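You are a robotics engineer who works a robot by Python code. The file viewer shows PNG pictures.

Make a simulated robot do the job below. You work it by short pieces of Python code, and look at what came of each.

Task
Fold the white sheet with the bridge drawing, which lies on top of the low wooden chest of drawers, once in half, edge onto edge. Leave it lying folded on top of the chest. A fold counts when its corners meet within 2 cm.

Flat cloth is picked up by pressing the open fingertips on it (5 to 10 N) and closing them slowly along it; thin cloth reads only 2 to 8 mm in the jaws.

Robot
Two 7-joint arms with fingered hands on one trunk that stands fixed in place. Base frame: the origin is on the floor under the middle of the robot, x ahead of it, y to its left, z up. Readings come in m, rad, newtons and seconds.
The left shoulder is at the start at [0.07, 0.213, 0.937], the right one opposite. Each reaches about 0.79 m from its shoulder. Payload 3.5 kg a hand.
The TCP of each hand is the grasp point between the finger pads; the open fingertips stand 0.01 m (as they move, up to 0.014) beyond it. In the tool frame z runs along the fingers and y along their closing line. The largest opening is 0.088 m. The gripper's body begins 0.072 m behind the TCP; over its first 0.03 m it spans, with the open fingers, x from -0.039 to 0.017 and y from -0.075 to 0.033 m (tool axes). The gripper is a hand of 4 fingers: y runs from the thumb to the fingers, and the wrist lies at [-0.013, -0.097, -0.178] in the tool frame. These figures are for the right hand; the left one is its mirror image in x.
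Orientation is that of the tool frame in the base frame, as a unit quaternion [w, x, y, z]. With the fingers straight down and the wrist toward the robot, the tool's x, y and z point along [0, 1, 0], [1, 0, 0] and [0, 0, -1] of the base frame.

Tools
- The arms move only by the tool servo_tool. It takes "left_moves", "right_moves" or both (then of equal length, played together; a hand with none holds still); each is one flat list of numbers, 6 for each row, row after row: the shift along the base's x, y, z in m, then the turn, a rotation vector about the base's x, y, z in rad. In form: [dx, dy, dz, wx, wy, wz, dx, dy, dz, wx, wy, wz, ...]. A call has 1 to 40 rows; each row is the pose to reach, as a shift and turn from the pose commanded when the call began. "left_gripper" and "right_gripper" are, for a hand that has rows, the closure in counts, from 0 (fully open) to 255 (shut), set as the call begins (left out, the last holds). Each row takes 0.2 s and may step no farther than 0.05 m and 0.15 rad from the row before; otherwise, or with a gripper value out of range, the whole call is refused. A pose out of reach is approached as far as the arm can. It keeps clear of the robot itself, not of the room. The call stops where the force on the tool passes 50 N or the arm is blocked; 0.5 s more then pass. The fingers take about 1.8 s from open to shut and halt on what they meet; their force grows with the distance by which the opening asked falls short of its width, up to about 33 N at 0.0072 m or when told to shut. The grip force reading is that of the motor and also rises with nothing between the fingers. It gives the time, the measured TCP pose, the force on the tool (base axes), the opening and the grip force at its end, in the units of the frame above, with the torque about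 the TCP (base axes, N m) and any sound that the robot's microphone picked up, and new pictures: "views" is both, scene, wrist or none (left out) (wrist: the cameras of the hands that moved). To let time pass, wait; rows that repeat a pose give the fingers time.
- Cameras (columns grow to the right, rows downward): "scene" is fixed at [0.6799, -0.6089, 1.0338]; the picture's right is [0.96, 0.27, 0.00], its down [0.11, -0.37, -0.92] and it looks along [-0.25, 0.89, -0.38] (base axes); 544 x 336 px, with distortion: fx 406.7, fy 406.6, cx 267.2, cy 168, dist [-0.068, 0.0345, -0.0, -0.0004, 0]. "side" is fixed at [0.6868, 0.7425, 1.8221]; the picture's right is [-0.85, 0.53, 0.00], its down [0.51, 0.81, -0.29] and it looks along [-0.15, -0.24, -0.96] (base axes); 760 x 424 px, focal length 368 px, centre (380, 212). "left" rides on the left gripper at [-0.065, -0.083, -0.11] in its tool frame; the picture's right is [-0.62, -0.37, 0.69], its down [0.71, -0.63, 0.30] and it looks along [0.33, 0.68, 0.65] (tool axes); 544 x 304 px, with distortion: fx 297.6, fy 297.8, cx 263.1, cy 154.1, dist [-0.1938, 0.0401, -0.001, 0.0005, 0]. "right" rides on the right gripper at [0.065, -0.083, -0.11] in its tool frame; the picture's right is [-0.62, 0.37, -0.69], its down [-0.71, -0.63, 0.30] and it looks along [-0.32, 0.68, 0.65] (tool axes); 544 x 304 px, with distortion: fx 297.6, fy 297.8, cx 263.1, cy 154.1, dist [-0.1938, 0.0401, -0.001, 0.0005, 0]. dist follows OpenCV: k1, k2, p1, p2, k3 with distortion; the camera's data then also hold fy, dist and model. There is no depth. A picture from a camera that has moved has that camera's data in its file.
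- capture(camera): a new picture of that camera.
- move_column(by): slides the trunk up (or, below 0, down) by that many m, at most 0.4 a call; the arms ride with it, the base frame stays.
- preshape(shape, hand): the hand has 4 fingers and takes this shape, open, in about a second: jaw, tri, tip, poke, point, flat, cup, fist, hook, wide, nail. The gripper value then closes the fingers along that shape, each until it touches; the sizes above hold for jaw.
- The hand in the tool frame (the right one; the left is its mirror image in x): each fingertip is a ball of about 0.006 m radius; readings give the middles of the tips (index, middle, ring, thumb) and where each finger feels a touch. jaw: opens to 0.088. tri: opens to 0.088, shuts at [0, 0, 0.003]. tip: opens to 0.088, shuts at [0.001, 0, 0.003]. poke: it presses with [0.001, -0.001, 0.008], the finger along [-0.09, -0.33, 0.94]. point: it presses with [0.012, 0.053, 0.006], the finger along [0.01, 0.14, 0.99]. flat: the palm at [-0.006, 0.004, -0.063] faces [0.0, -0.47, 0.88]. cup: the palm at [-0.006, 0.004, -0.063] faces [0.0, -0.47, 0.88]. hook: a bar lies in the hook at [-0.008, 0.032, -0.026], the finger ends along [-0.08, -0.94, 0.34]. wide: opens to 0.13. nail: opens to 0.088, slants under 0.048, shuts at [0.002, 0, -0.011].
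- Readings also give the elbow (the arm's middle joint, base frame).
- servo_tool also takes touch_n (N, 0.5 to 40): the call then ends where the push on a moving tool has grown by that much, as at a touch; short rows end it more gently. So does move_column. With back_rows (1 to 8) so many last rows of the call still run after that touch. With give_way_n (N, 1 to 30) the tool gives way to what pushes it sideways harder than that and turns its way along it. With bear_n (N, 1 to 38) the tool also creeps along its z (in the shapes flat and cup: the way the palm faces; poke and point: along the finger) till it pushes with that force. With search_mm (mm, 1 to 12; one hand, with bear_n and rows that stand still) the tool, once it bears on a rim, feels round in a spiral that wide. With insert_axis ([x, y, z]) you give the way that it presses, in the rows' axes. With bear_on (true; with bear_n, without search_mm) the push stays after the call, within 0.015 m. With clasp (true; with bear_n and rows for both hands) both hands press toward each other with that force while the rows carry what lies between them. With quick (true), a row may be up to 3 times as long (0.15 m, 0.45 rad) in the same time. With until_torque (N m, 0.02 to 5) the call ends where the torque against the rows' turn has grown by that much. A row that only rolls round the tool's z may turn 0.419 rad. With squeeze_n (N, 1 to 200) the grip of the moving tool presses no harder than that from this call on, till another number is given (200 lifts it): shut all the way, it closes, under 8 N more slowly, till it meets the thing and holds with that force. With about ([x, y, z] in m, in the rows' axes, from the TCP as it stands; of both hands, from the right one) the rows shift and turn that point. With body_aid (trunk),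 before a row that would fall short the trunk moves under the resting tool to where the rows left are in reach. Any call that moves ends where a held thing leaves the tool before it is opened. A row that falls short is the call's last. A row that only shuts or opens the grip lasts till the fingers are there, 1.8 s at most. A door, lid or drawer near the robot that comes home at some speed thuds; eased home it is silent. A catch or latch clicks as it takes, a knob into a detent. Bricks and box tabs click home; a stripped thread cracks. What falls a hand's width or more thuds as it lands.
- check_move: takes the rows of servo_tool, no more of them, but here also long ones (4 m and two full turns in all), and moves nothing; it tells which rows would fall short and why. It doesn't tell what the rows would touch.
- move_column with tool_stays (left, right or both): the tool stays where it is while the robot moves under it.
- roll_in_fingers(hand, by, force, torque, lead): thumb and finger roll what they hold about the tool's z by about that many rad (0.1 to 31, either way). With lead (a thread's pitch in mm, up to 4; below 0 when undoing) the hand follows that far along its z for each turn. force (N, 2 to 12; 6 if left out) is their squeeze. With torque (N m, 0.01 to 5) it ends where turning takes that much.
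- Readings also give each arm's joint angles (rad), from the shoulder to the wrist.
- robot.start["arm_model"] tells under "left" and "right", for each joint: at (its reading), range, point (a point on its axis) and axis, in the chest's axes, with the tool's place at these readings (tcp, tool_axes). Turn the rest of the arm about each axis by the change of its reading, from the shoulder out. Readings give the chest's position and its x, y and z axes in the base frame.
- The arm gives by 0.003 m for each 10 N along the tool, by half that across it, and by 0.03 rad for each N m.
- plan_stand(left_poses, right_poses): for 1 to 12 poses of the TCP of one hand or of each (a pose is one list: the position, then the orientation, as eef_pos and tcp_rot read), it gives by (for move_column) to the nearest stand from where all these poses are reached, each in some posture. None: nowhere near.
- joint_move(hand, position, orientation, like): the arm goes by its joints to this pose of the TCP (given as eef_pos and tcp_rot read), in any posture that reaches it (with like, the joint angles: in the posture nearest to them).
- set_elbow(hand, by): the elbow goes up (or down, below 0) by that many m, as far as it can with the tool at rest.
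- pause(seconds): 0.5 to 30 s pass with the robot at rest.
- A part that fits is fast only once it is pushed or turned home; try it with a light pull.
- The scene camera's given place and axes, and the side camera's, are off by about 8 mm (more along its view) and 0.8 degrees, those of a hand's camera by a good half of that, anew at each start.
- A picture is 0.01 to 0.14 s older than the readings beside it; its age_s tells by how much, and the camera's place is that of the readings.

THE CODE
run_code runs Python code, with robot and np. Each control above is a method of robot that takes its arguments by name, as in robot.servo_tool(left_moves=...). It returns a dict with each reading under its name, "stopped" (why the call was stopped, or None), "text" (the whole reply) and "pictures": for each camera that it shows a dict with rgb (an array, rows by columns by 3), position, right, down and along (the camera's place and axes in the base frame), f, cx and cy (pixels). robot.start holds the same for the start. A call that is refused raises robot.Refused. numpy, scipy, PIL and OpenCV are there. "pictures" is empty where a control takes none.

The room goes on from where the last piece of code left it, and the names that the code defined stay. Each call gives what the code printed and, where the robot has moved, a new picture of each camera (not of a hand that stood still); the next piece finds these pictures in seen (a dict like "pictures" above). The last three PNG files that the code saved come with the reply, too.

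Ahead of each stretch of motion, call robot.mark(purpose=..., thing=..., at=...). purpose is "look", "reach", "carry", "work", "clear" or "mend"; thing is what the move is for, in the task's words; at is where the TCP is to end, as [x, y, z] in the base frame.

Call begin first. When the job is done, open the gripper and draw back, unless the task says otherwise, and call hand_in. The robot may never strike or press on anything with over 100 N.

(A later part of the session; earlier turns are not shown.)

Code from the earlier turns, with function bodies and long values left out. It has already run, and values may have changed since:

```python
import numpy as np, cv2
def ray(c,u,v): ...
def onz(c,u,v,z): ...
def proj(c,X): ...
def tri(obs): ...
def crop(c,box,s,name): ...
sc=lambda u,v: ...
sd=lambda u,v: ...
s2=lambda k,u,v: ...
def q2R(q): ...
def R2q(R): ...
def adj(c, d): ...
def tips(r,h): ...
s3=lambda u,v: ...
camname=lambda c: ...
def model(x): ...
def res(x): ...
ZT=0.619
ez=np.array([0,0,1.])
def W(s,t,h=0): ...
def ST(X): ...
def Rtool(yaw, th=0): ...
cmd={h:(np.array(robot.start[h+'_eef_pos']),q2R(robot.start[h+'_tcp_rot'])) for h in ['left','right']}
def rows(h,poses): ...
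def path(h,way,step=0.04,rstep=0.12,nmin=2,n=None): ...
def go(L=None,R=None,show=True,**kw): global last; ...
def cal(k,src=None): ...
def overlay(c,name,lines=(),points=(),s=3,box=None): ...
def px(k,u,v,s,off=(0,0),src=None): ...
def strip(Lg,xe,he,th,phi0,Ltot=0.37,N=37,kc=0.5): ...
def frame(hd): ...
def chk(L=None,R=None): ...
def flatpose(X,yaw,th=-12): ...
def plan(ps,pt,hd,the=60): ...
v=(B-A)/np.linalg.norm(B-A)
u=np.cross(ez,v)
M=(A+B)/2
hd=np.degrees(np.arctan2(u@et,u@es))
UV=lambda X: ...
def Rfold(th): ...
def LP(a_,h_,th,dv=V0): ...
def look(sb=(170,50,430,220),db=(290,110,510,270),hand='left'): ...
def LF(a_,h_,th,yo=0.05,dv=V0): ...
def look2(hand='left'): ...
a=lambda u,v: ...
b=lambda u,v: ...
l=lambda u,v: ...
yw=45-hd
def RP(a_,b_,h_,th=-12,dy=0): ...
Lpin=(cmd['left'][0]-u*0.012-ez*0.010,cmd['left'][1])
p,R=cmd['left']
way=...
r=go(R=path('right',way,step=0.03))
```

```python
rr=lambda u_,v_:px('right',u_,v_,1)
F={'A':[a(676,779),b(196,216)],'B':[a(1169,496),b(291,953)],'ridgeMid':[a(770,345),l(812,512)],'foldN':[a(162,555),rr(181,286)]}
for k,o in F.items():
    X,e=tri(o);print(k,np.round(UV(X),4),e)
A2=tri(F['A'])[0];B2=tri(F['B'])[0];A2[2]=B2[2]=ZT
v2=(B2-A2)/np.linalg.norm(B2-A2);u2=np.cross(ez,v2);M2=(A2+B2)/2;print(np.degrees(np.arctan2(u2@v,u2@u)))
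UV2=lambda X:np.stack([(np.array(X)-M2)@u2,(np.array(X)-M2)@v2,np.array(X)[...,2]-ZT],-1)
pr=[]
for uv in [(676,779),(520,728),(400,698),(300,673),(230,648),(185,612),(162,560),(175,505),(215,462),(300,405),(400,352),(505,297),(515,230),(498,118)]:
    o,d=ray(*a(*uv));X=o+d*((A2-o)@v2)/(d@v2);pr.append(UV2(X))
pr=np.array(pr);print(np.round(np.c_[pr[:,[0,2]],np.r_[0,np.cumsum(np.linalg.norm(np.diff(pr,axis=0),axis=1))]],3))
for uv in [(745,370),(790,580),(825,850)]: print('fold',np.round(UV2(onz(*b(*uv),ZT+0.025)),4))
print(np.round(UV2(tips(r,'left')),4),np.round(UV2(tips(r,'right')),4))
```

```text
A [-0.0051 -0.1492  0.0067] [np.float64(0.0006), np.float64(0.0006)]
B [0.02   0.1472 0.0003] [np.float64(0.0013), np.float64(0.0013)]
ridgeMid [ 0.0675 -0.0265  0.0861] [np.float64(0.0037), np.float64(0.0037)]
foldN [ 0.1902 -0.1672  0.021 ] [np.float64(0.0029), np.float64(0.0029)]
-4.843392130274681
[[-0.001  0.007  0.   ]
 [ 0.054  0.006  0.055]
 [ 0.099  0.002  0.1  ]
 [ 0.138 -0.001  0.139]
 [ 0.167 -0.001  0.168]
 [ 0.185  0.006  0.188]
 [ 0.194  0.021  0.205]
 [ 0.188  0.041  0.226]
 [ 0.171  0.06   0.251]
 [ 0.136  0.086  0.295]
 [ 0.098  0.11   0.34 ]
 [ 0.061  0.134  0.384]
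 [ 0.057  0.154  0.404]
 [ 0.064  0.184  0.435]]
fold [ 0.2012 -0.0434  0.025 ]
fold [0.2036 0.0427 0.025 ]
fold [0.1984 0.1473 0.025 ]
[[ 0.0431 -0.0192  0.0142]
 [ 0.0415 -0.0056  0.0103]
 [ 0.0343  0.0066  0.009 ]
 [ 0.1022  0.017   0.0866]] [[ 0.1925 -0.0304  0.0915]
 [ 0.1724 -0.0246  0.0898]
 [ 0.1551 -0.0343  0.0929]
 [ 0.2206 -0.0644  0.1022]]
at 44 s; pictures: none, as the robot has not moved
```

```python
def RP2(a_,b_,h_,th=-12,dy=0): return flatpose(M2+u2*a_+v2*b_+ez*h_,yw+dy,th)
way=[RP2(0.145,-0.028,0.075),RP2(0.134,-0.03,0.05),RP2(0.13,-0.03,0.028)]
print(chk(None,way))
robot.mark(purpose='work',thing='white sheet with the bridge drawing',at=[float(q) for q in way[-1][0]])
r=go(R=path('right',way,step=0.009))
print(np.round(UV2(tips(r,'left')),4),np.round(UV2(tips(r,'right')),4))
```

```text
every row is in reach
right st [ 0.4336  0.1021 -0.0022] tips [[0.4658, 0.1715, 0.0343], [0.4493, 0.1842, 0.0326], [0.4296, 0.1815, 0.0357], [0.4796, 0.1295, 0.045]]
time: 48.7
left_eef_pos: [0.5216, 0.3509, 0.6688]
left_tcp_rot: [-0.331, 0.835, 0.354, -0.263]
left_ft_force: [-0.7, 0.5, 2.2]
left_still pressing with: 2.5
left_wrist_torque: [0.01, -0.07, -0.05]
left_width: 0.0807
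left_grasp_force: 0.1
left_shape: jaw
left_fingertips: [[-0.0049, 0.0503, 0.0012], [0.0091, 0.0498, 0.0034], [0.0232, 0.0504, 0.0], [-0.0008, -0.0498, 0.0022]]
left_touch: [-, -, [0.0262, 0.054, 0.0054], -]
left_joint angles: [1.806, 0.227, -0.297, 0.759, -0.639, -1.279, -0.424]
left_elbow: [0.3546, 0.2868, 0.9776]
right_eef_pos: [0.4111, 0.2754, 0.6168]
right_tcp_rot: [0.049, 0.247, 0.963, 0.095]
right_ft_force: [-0.7, -0.2, 0.7]
right_wrist_torque: [0.01, 0.01, 0.0]
right_width: 0.0809
right_grasp_force: 0.2
right_shape: flat
right_fingertips: [[0.0102, 0.0816, -0.0205], [-0.0091, 0.0886, -0.0164], [-0.0274, 0.0812, -0.0202], [0.0344, 0.0483, -0.0397]]
right_joint angles: [1.559, -0.33, 1.11, 1.354, 0.419, 0.438, -1.084]
right_elbow: [0.3393, -0.0909, 0.9217]
right joints allow a turn about the tool's z of: [0.524, -0.873]
trunk travel left (down, up): [-0.5, 0.34]
chest position: [0.0024, 0.002, 0.9367]
chest axes: [[1.0, 0.0, -0.0034], [0.0, 1.0, -0.0015], [0.0034, 0.0015, 1.0]]
[[ 0.043  -0.0197  0.0129]
 [ 0.0414 -0.0062  0.009 ]
 [ 0.0349  0.0067  0.0079]
 [ 0.1022  0.0163  0.0853]] [[ 0.1465 -0.0361  0.0343]
 [ 0.1264 -0.0303  0.0326]
 [ 0.1091 -0.04    0.0357]
 [ 0.1746 -0.0701  0.045 ]]
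at 49 s; pictures: scene, right, side
```

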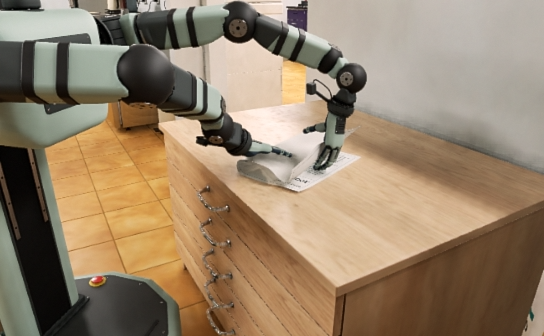

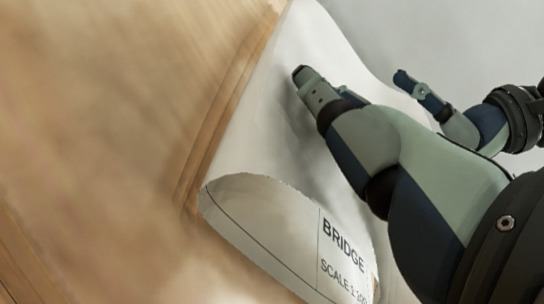

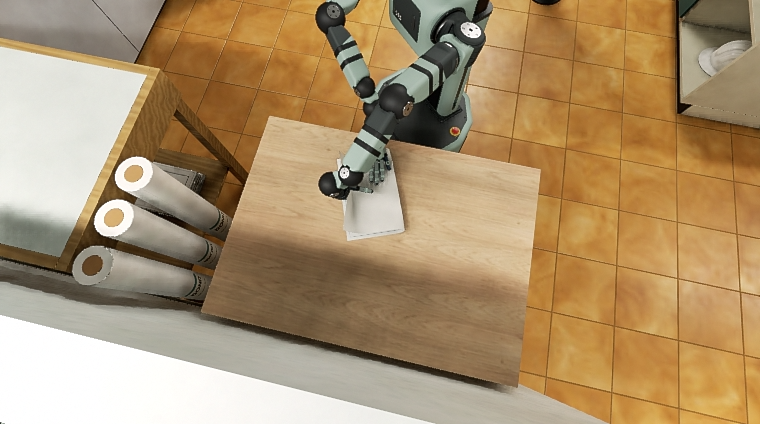

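```python
def fresh():
    global seen
    seen={k:robot.capture(camera=k)['pictures'][k] for k in ['scene','side','left','right']}
fresh();look2()
```

```text
at 51 s; pictures: v1.png, v2.png, v_hand.png
```

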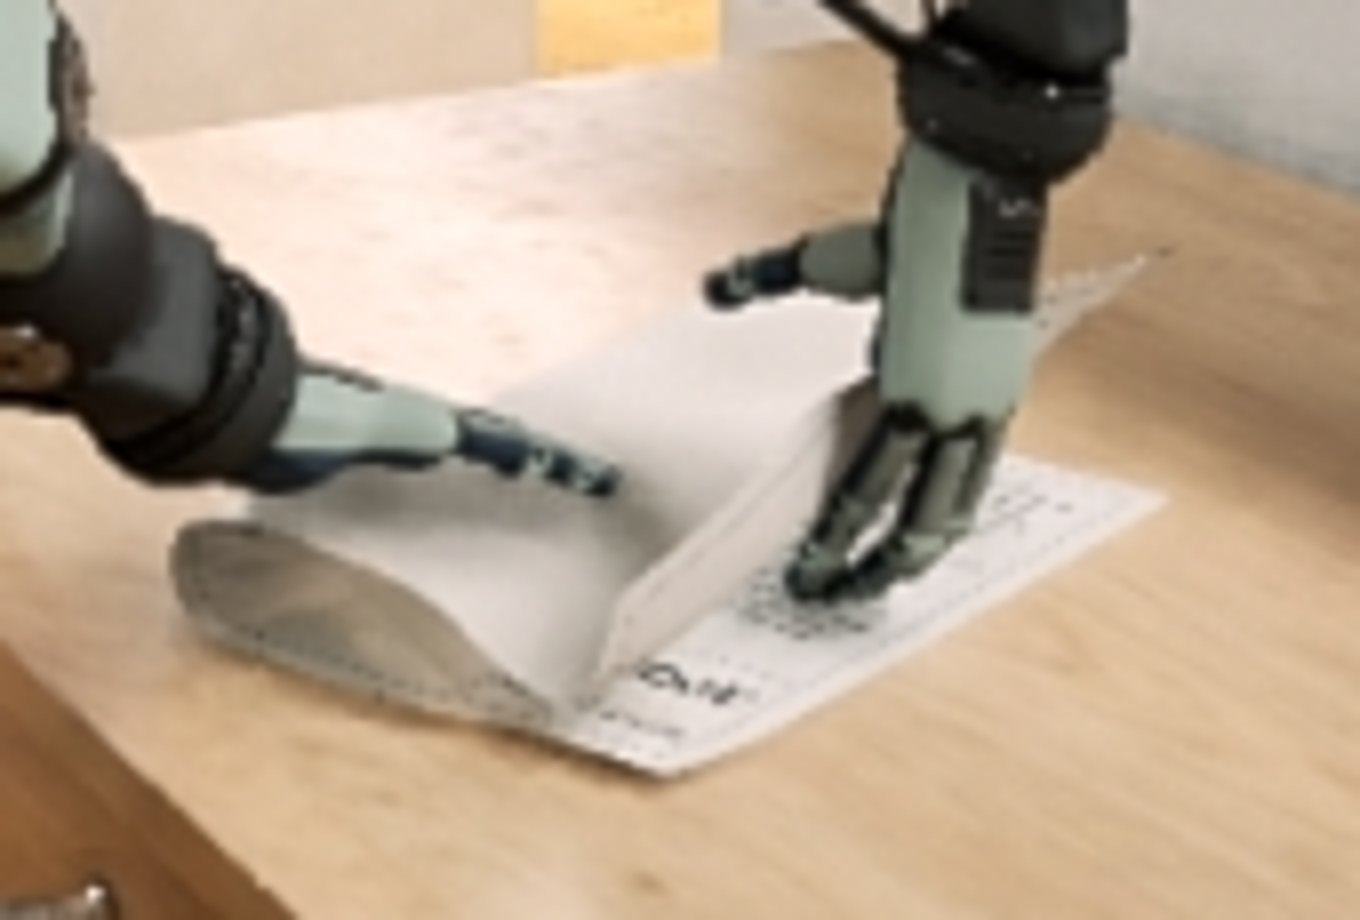

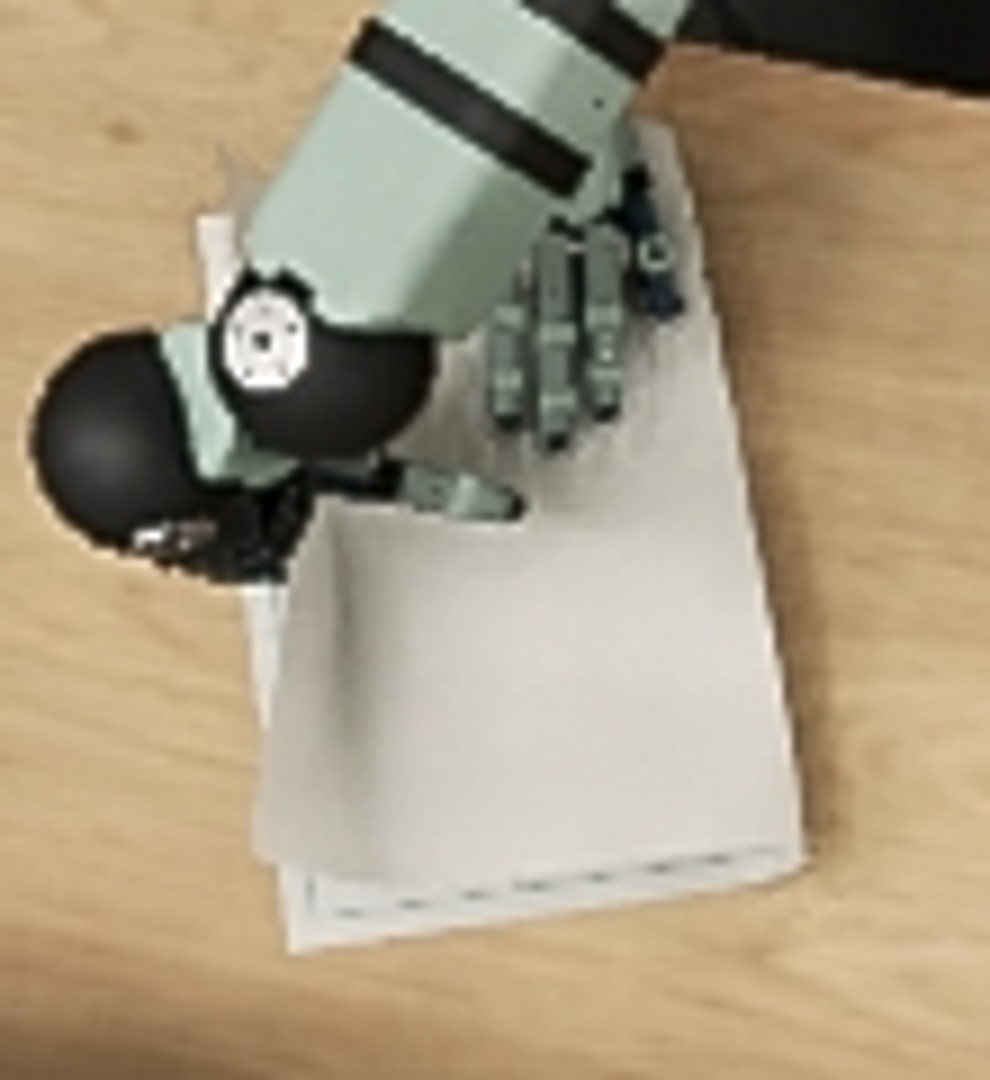

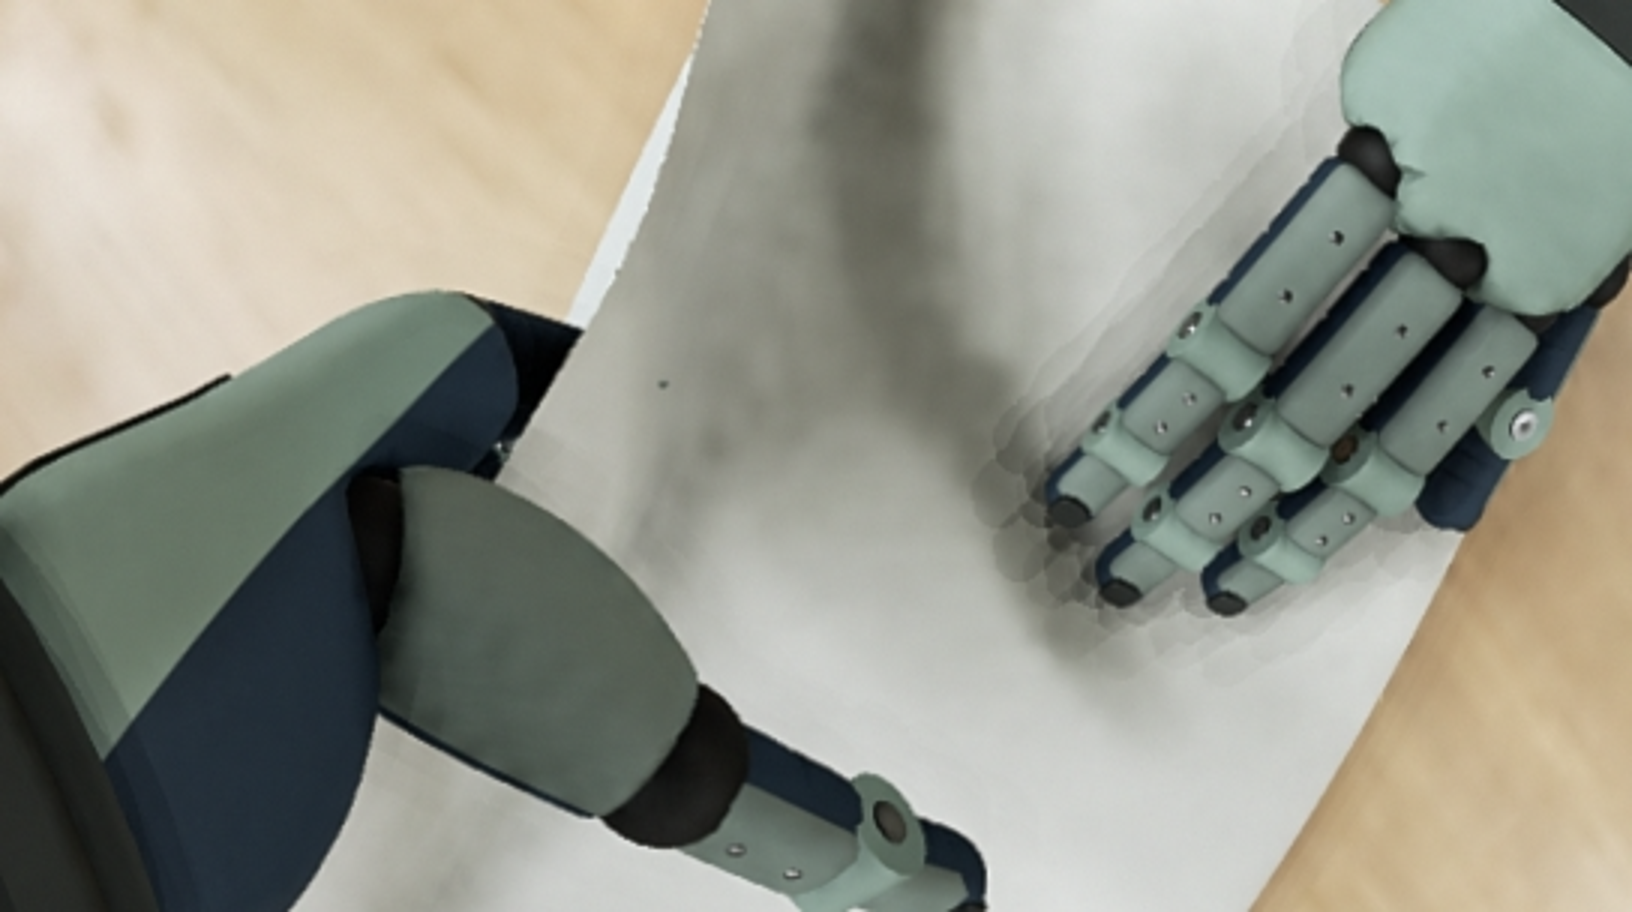

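```python
F={'A':[a(676,779),b(196,216)],'B':[a(1169,496),b(291,953)],'C':[a(1172,248),b(257,857)],'D':[a(612,608),b(219,146)],'foldN':[a(170,562),rr(198,200)]}
for k,o in F.items():
    X,e=tri(o);print(k,np.round(UV2(X),4),e)
pr=[]
for uv in [(676,779),(520,728),(400,698),(300,673),(230,648),(185,610),(170,562),(185,527),(240,520),(320,543),(400,580),(470,635),(520,690),(560,718),(590,700),(603,650),(612,608)]:
    o,d=ray(*a(*uv));X=o+d*((A2-o)@v2)/(d@v2);pr.append(UV2(X))
pr=np.array(pr);print(np.round(np.c_[pr[:,[0,2]],np.r_[0,np.cumsum(np.linalg.norm(np.diff(pr,axis=0),axis=1))]],3))
for uv in [(680,170),(735,400),(775,620),(803,850)]: print('fold',np.round(UV2(onz(*b(*uv),ZT+0.022)),4))
crop(seen['right'],(150,0,544,304),4,'v2.png')
```

```text
A [-0.     -0.1487  0.0067] [np.float64(0.0006), np.float64(0.0006)]
B [-0.      0.1487  0.0003] [np.float64(0.0013), np.float64(0.0013)]
C [-0.0006  0.1342  0.0926] [np.float64(0.002), np.float64(0.002)]
D [ 0.0169 -0.1541  0.055 ] [np.float64(0.0013), np.float64(0.0013)]
foldN [ 0.1891 -0.1547  0.0201] [np.float64(0.0045), np.float64(0.0045)]
[[-0.001  0.007  0.   ]
 [ 0.054  0.006  0.055]
 [ 0.099  0.002  0.1  ]
 [ 0.138 -0.001  0.139]
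 [ 0.167 -0.001  0.168]
 [ 0.185  0.007  0.188]
 [ 0.191  0.022  0.203]
 [ 0.184  0.035  0.219]
 [ 0.161  0.043  0.243]
 [ 0.129  0.044  0.275]
 [ 0.098  0.04   0.306]
 [ 0.072  0.03   0.334]
 [ 0.054  0.018  0.356]
 [ 0.04   0.013  0.371]
 [ 0.029  0.022  0.384]
 [ 0.025  0.039  0.401]
 [ 0.022  0.052  0.415]]
fold [ 0.1906 -0.1313  0.022 ]
fold [ 0.1957 -0.033   0.022 ]
fold [0.1957 0.0564 0.022 ]
fold [0.1907 0.1454 0.022 ]
at 51 s; pictures: v2.png
```

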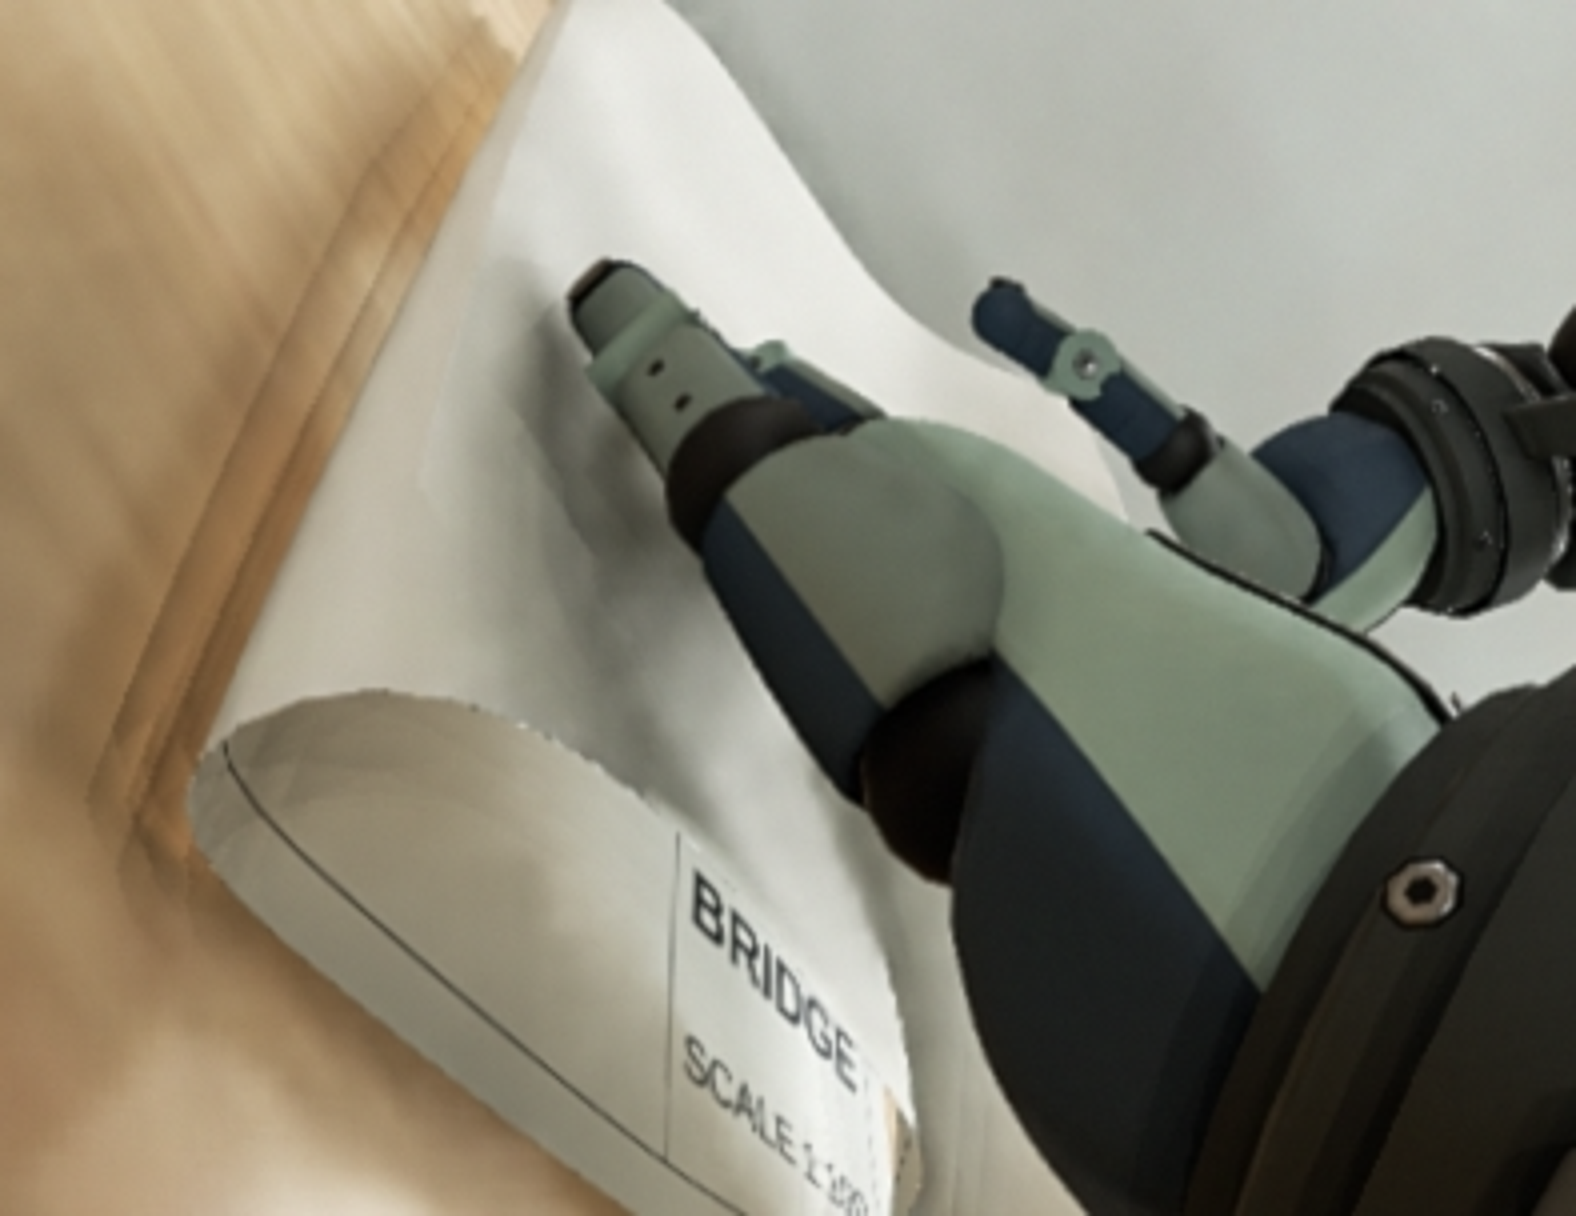

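```python
way=[RP2(0.139,-0.024,0.022),RP2(0.141,-0.023,0.012)]
r=go(R=path('right',way,step=0.004),show=False)
print(np.round(UV2(tips(r,'left')),4),np.round(UV2(tips(r,'right')),4),r['right_ft_force'],r['stopped'])
```

```text
[[ 0.0427 -0.0197  0.0131]
 [ 0.0411 -0.0061  0.0092]
 [ 0.0344  0.0072  0.0077]
 [ 0.102   0.0165  0.0853]] [[ 0.1598 -0.028   0.0161]
 [ 0.1397 -0.0222  0.0145]
 [ 0.1224 -0.0319  0.0176]
 [ 0.1879 -0.062   0.0267]] [-0.8, 0.3, 0.1] None
at 55 s; pictures: scene, right, side
```

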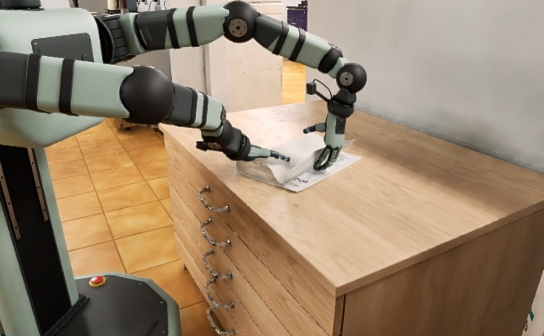

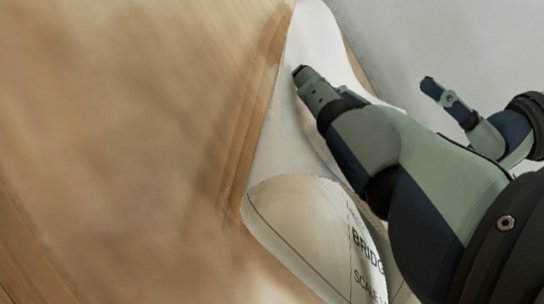

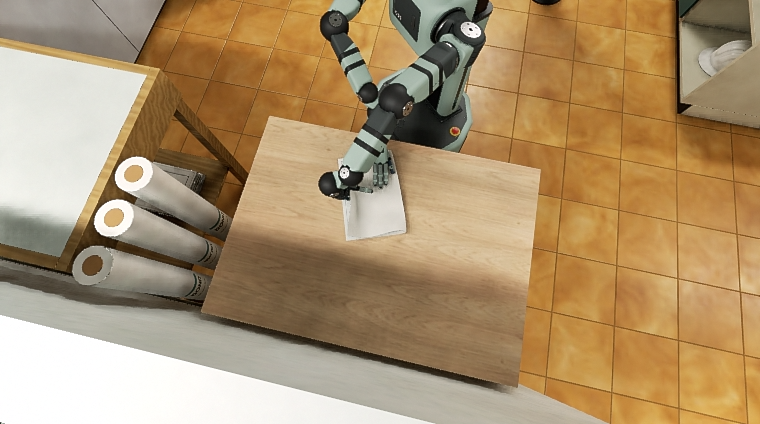

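```python
fresh();look2('right')
```

```text
at 57 s; pictures: v1.png, v2.png, v_hand.png
```

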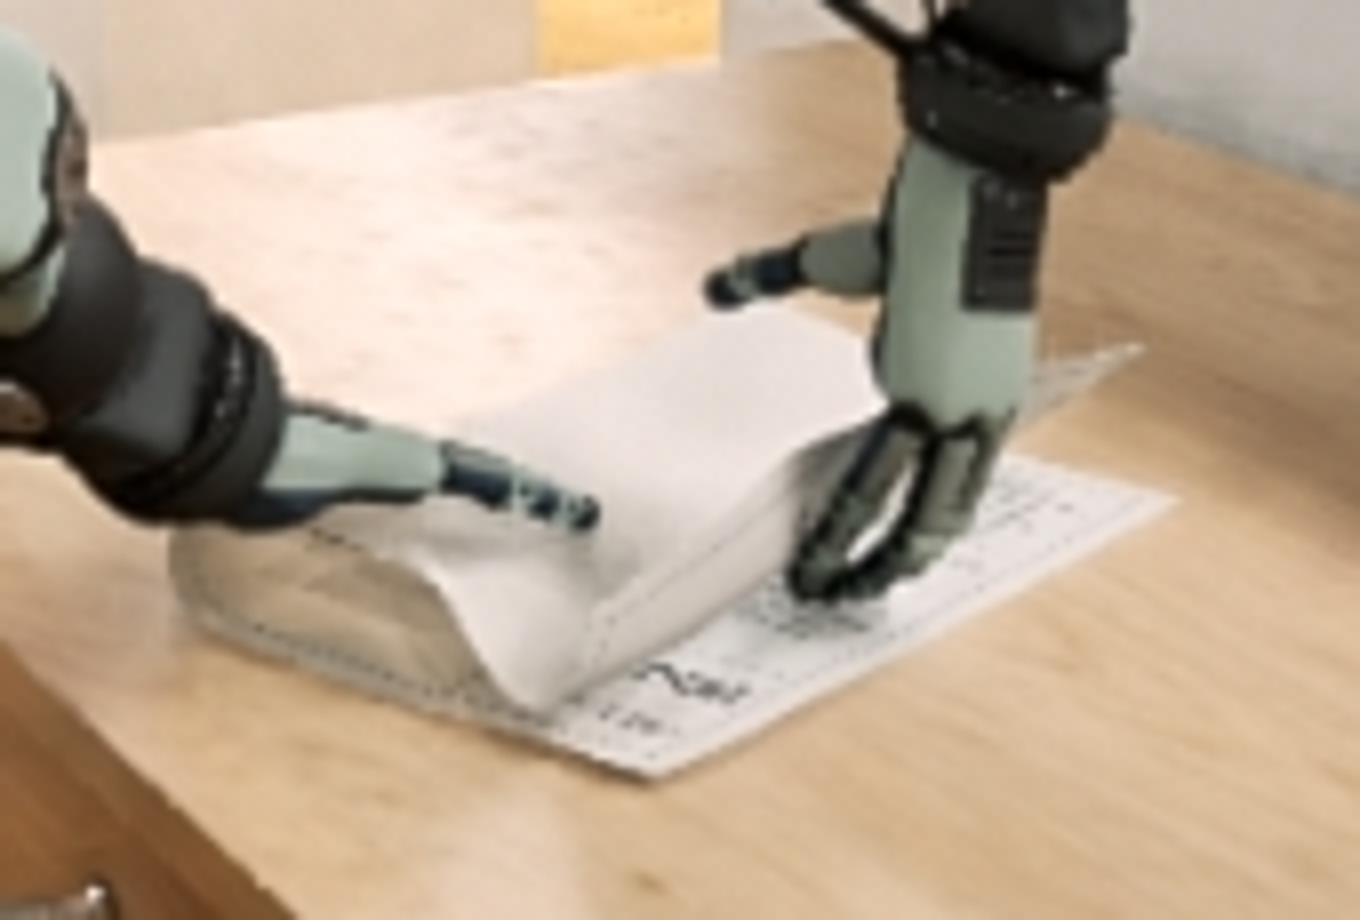

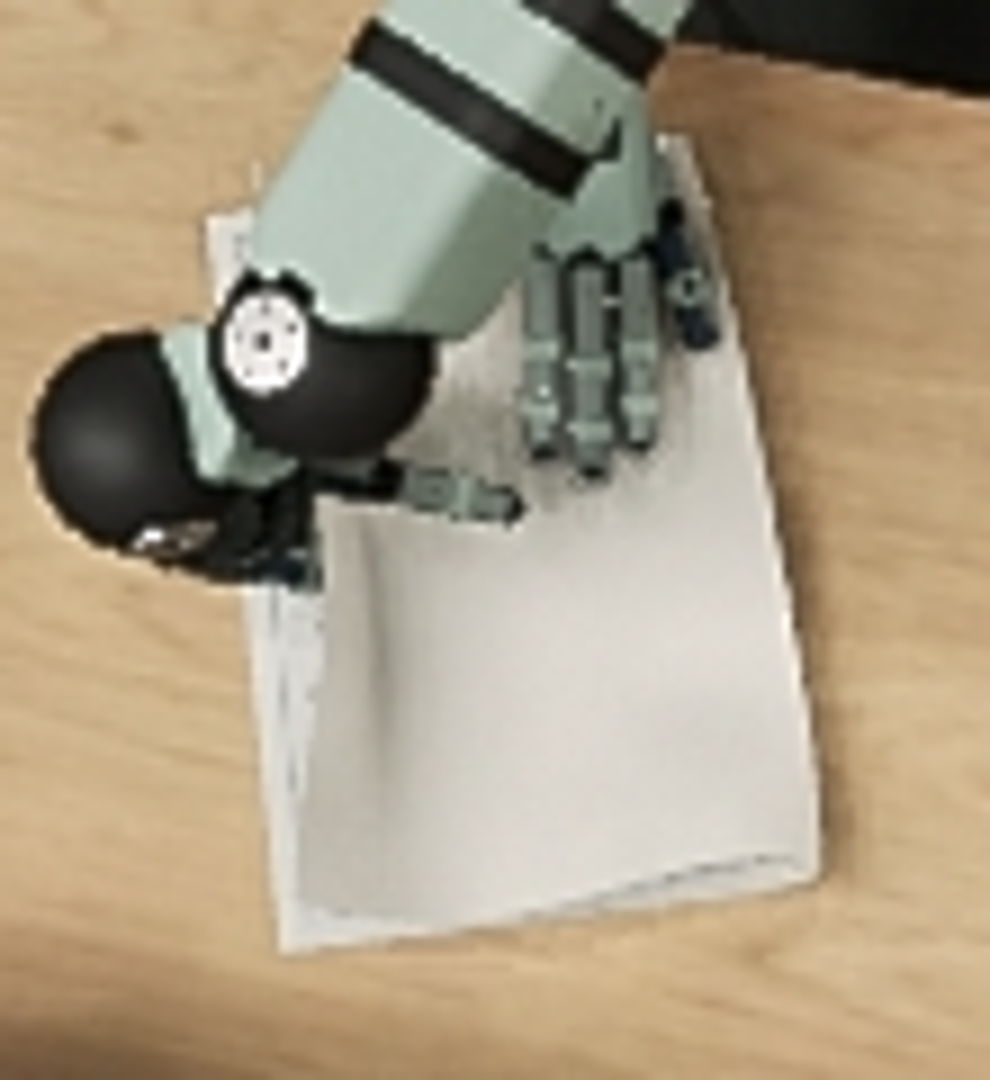

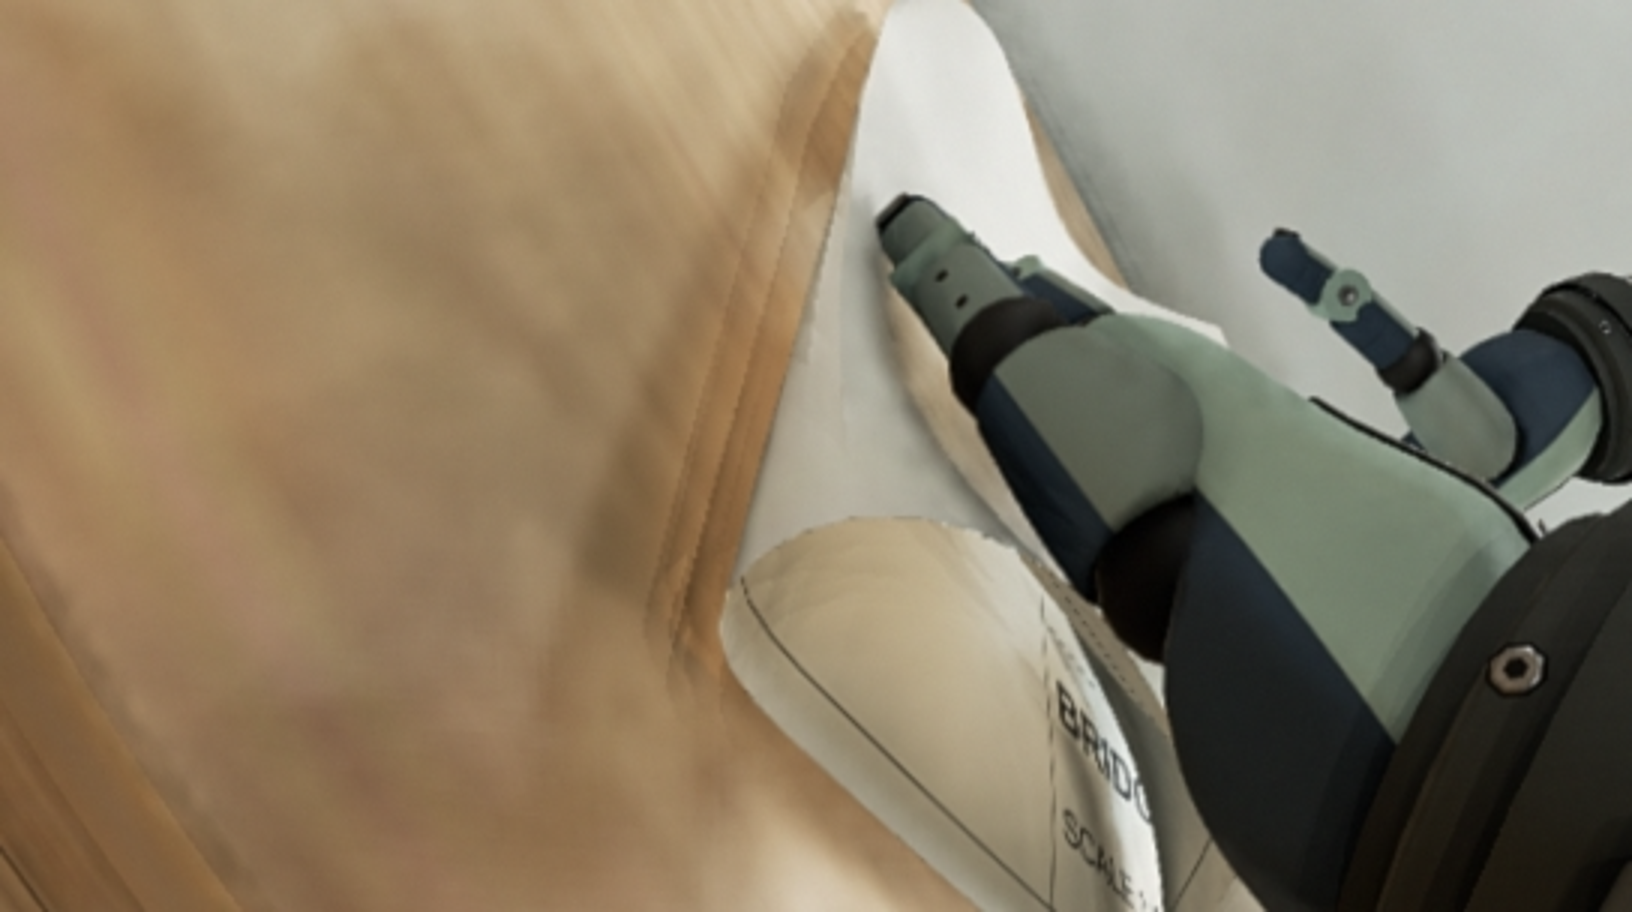

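```python
r3=lambda u_,v_:px('right',u_,v_,3)
F={'A':[a(652,782),b(205,217)],'B':[a(1183,498),b(279,956)],'C':[a(1148,346),b(296,905),r3(1218,327)],'D':[a(587,618),b(258,158)],'foldN':[a(168,560),r3(720,625)]}
for k,o in F.items():
    X,e=tri(o);print(k,np.round(UV2(X),4),e)
A2=tri(F['A'])[0];B2=tri(F['B'])[0];A2[2]=B2[2]=ZT
v2=(B2-A2)/np.linalg.norm(B2-A2);u2=np.cross(ez,v2);M2=(A2+B2)/2;print(np.degrees(np.arctan2(u2@v,u2@u)))
for k,o in F.items():
    X,e=tri(o);print(k,np.round(UV2(X),4),e)
for uv in [(695,150),(745,380),(785,620),(818,850)]: print('fold',np.round(UV2(onz(*b(*uv),ZT+0.02)),4))
crop(seen['left'],(0,0,544,304),3,'v_hand.png')
print(np.round(UV2(tips(r,'left')),4),np.round(UV2(tips(r,'right')),4))
```

```text
A [ 0.0049 -0.15    0.0042] [np.float64(0.0012), np.float64(0.0012)]
B [-0.0047  0.1493  0.0005] [np.float64(0.001), np.float64(0.001)]
C [0.0091 0.1439 0.0561] [np.float64(0.0033), np.float64(0.0029), np.float64(0.0022)]
D [ 0.0297 -0.15    0.0474] [np.float64(0.0002), np.float64(0.0002)]
foldN [ 0.1954 -0.1488  0.0166] [np.float64(0.0048), np.float64(0.0048)]
-2.999415289441973
A [-0.     -0.1497  0.0042] [np.float64(0.0012), np.float64(0.0012)]
B [-0.      0.1497  0.0005] [np.float64(0.001), np.float64(0.001)]
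C [0.0136 0.1438 0.0561] [np.float64(0.0033), np.float64(0.0029), np.float64(0.0022)]
D [ 0.0248 -0.1505  0.0474] [np.float64(0.0002), np.float64(0.0002)]
foldN [ 0.1905 -0.1546  0.0166] [np.float64(0.0048), np.float64(0.0048)]
fold [ 0.1933 -0.1458  0.02  ]
fold [ 0.1995 -0.0474  0.02  ]
fold [0.2012 0.0503 0.02  ]
fold [0.2009 0.1397 0.02  ]
[[ 0.0419 -0.0207  0.0131]
 [ 0.0408 -0.0071  0.0092]
 [ 0.0345  0.0064  0.0077]
 [ 0.1024  0.0135  0.0853]] [[ 0.1587 -0.0328  0.0161]
 [ 0.1388 -0.0264  0.0145]
 [ 0.1212 -0.0355  0.0176]
 [ 0.1857 -0.0677  0.0267]]
at 57 s; pictures: v_hand.png
```

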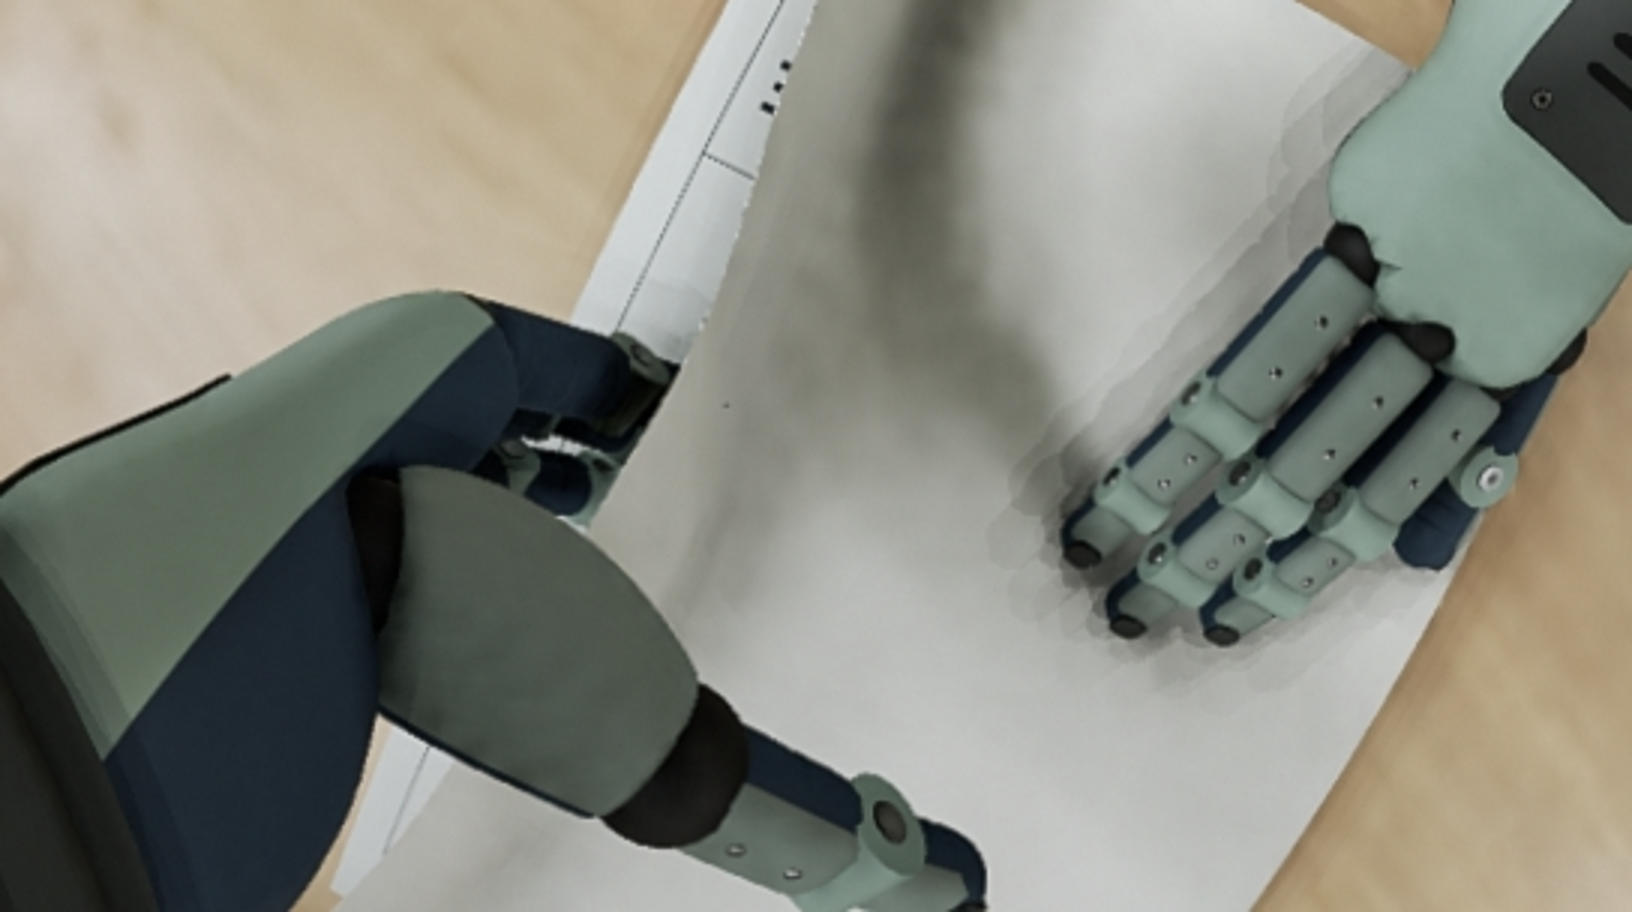

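```python
wd=[LF(0.044,0.016,50),LF(0.015,0.018,42),LF(-0.025,0.024,32),LF(-0.045,0.06,20),LF(-0.02,0.115,10,dv=0.02)]
print(chk(wd))
robot.mark(purpose='clear',thing='white sheet with the bridge drawing',at=[float(q) for q in wd[-1][0]])
r=go(L=path('left',wd,step=0.016,rstep=0.08),show=False)
print(np.round(UV2(tips(r,'left')),4),np.round(UV2(tips(r,'right')),4),r['stopped'])
```

```text
every row is in reach
[[-0.0271  0.0002  0.1159]
 [-0.0305  0.0137  0.1131]
 [-0.0354  0.0269  0.1156]
 [ 0.0654  0.0354  0.1316]] [[ 0.1591 -0.0327  0.0161]
 [ 0.1392 -0.0263  0.0145]
 [ 0.1216 -0.0355  0.0176]
 [ 0.1861 -0.0677  0.0267]] None
at 63 s; pictures: scene, left, side
```

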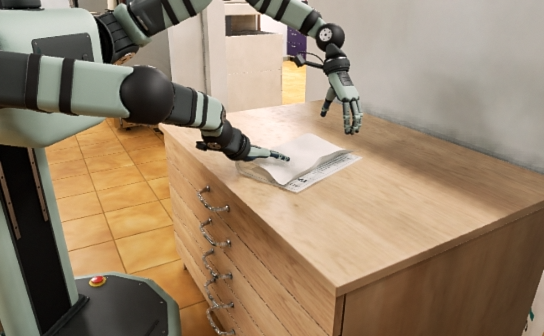

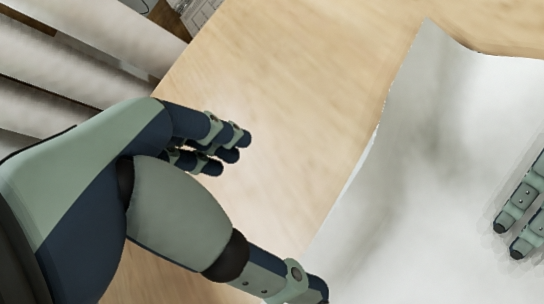

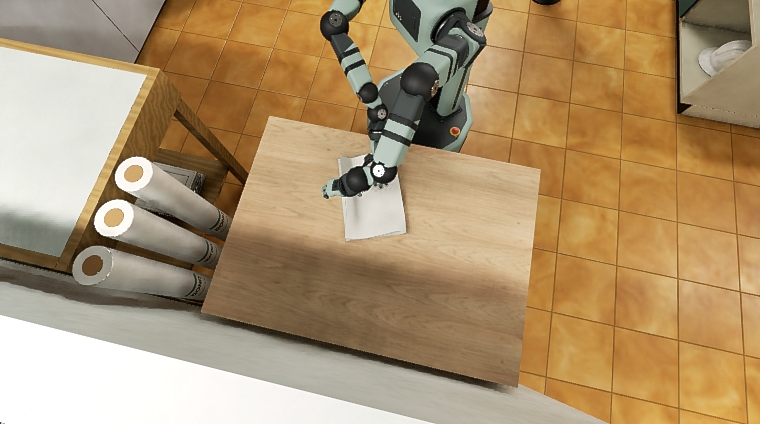

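```python
fresh();look2('left')
```

```text
at 65 s; pictures: v1.png, v2.png, v_hand.png
```

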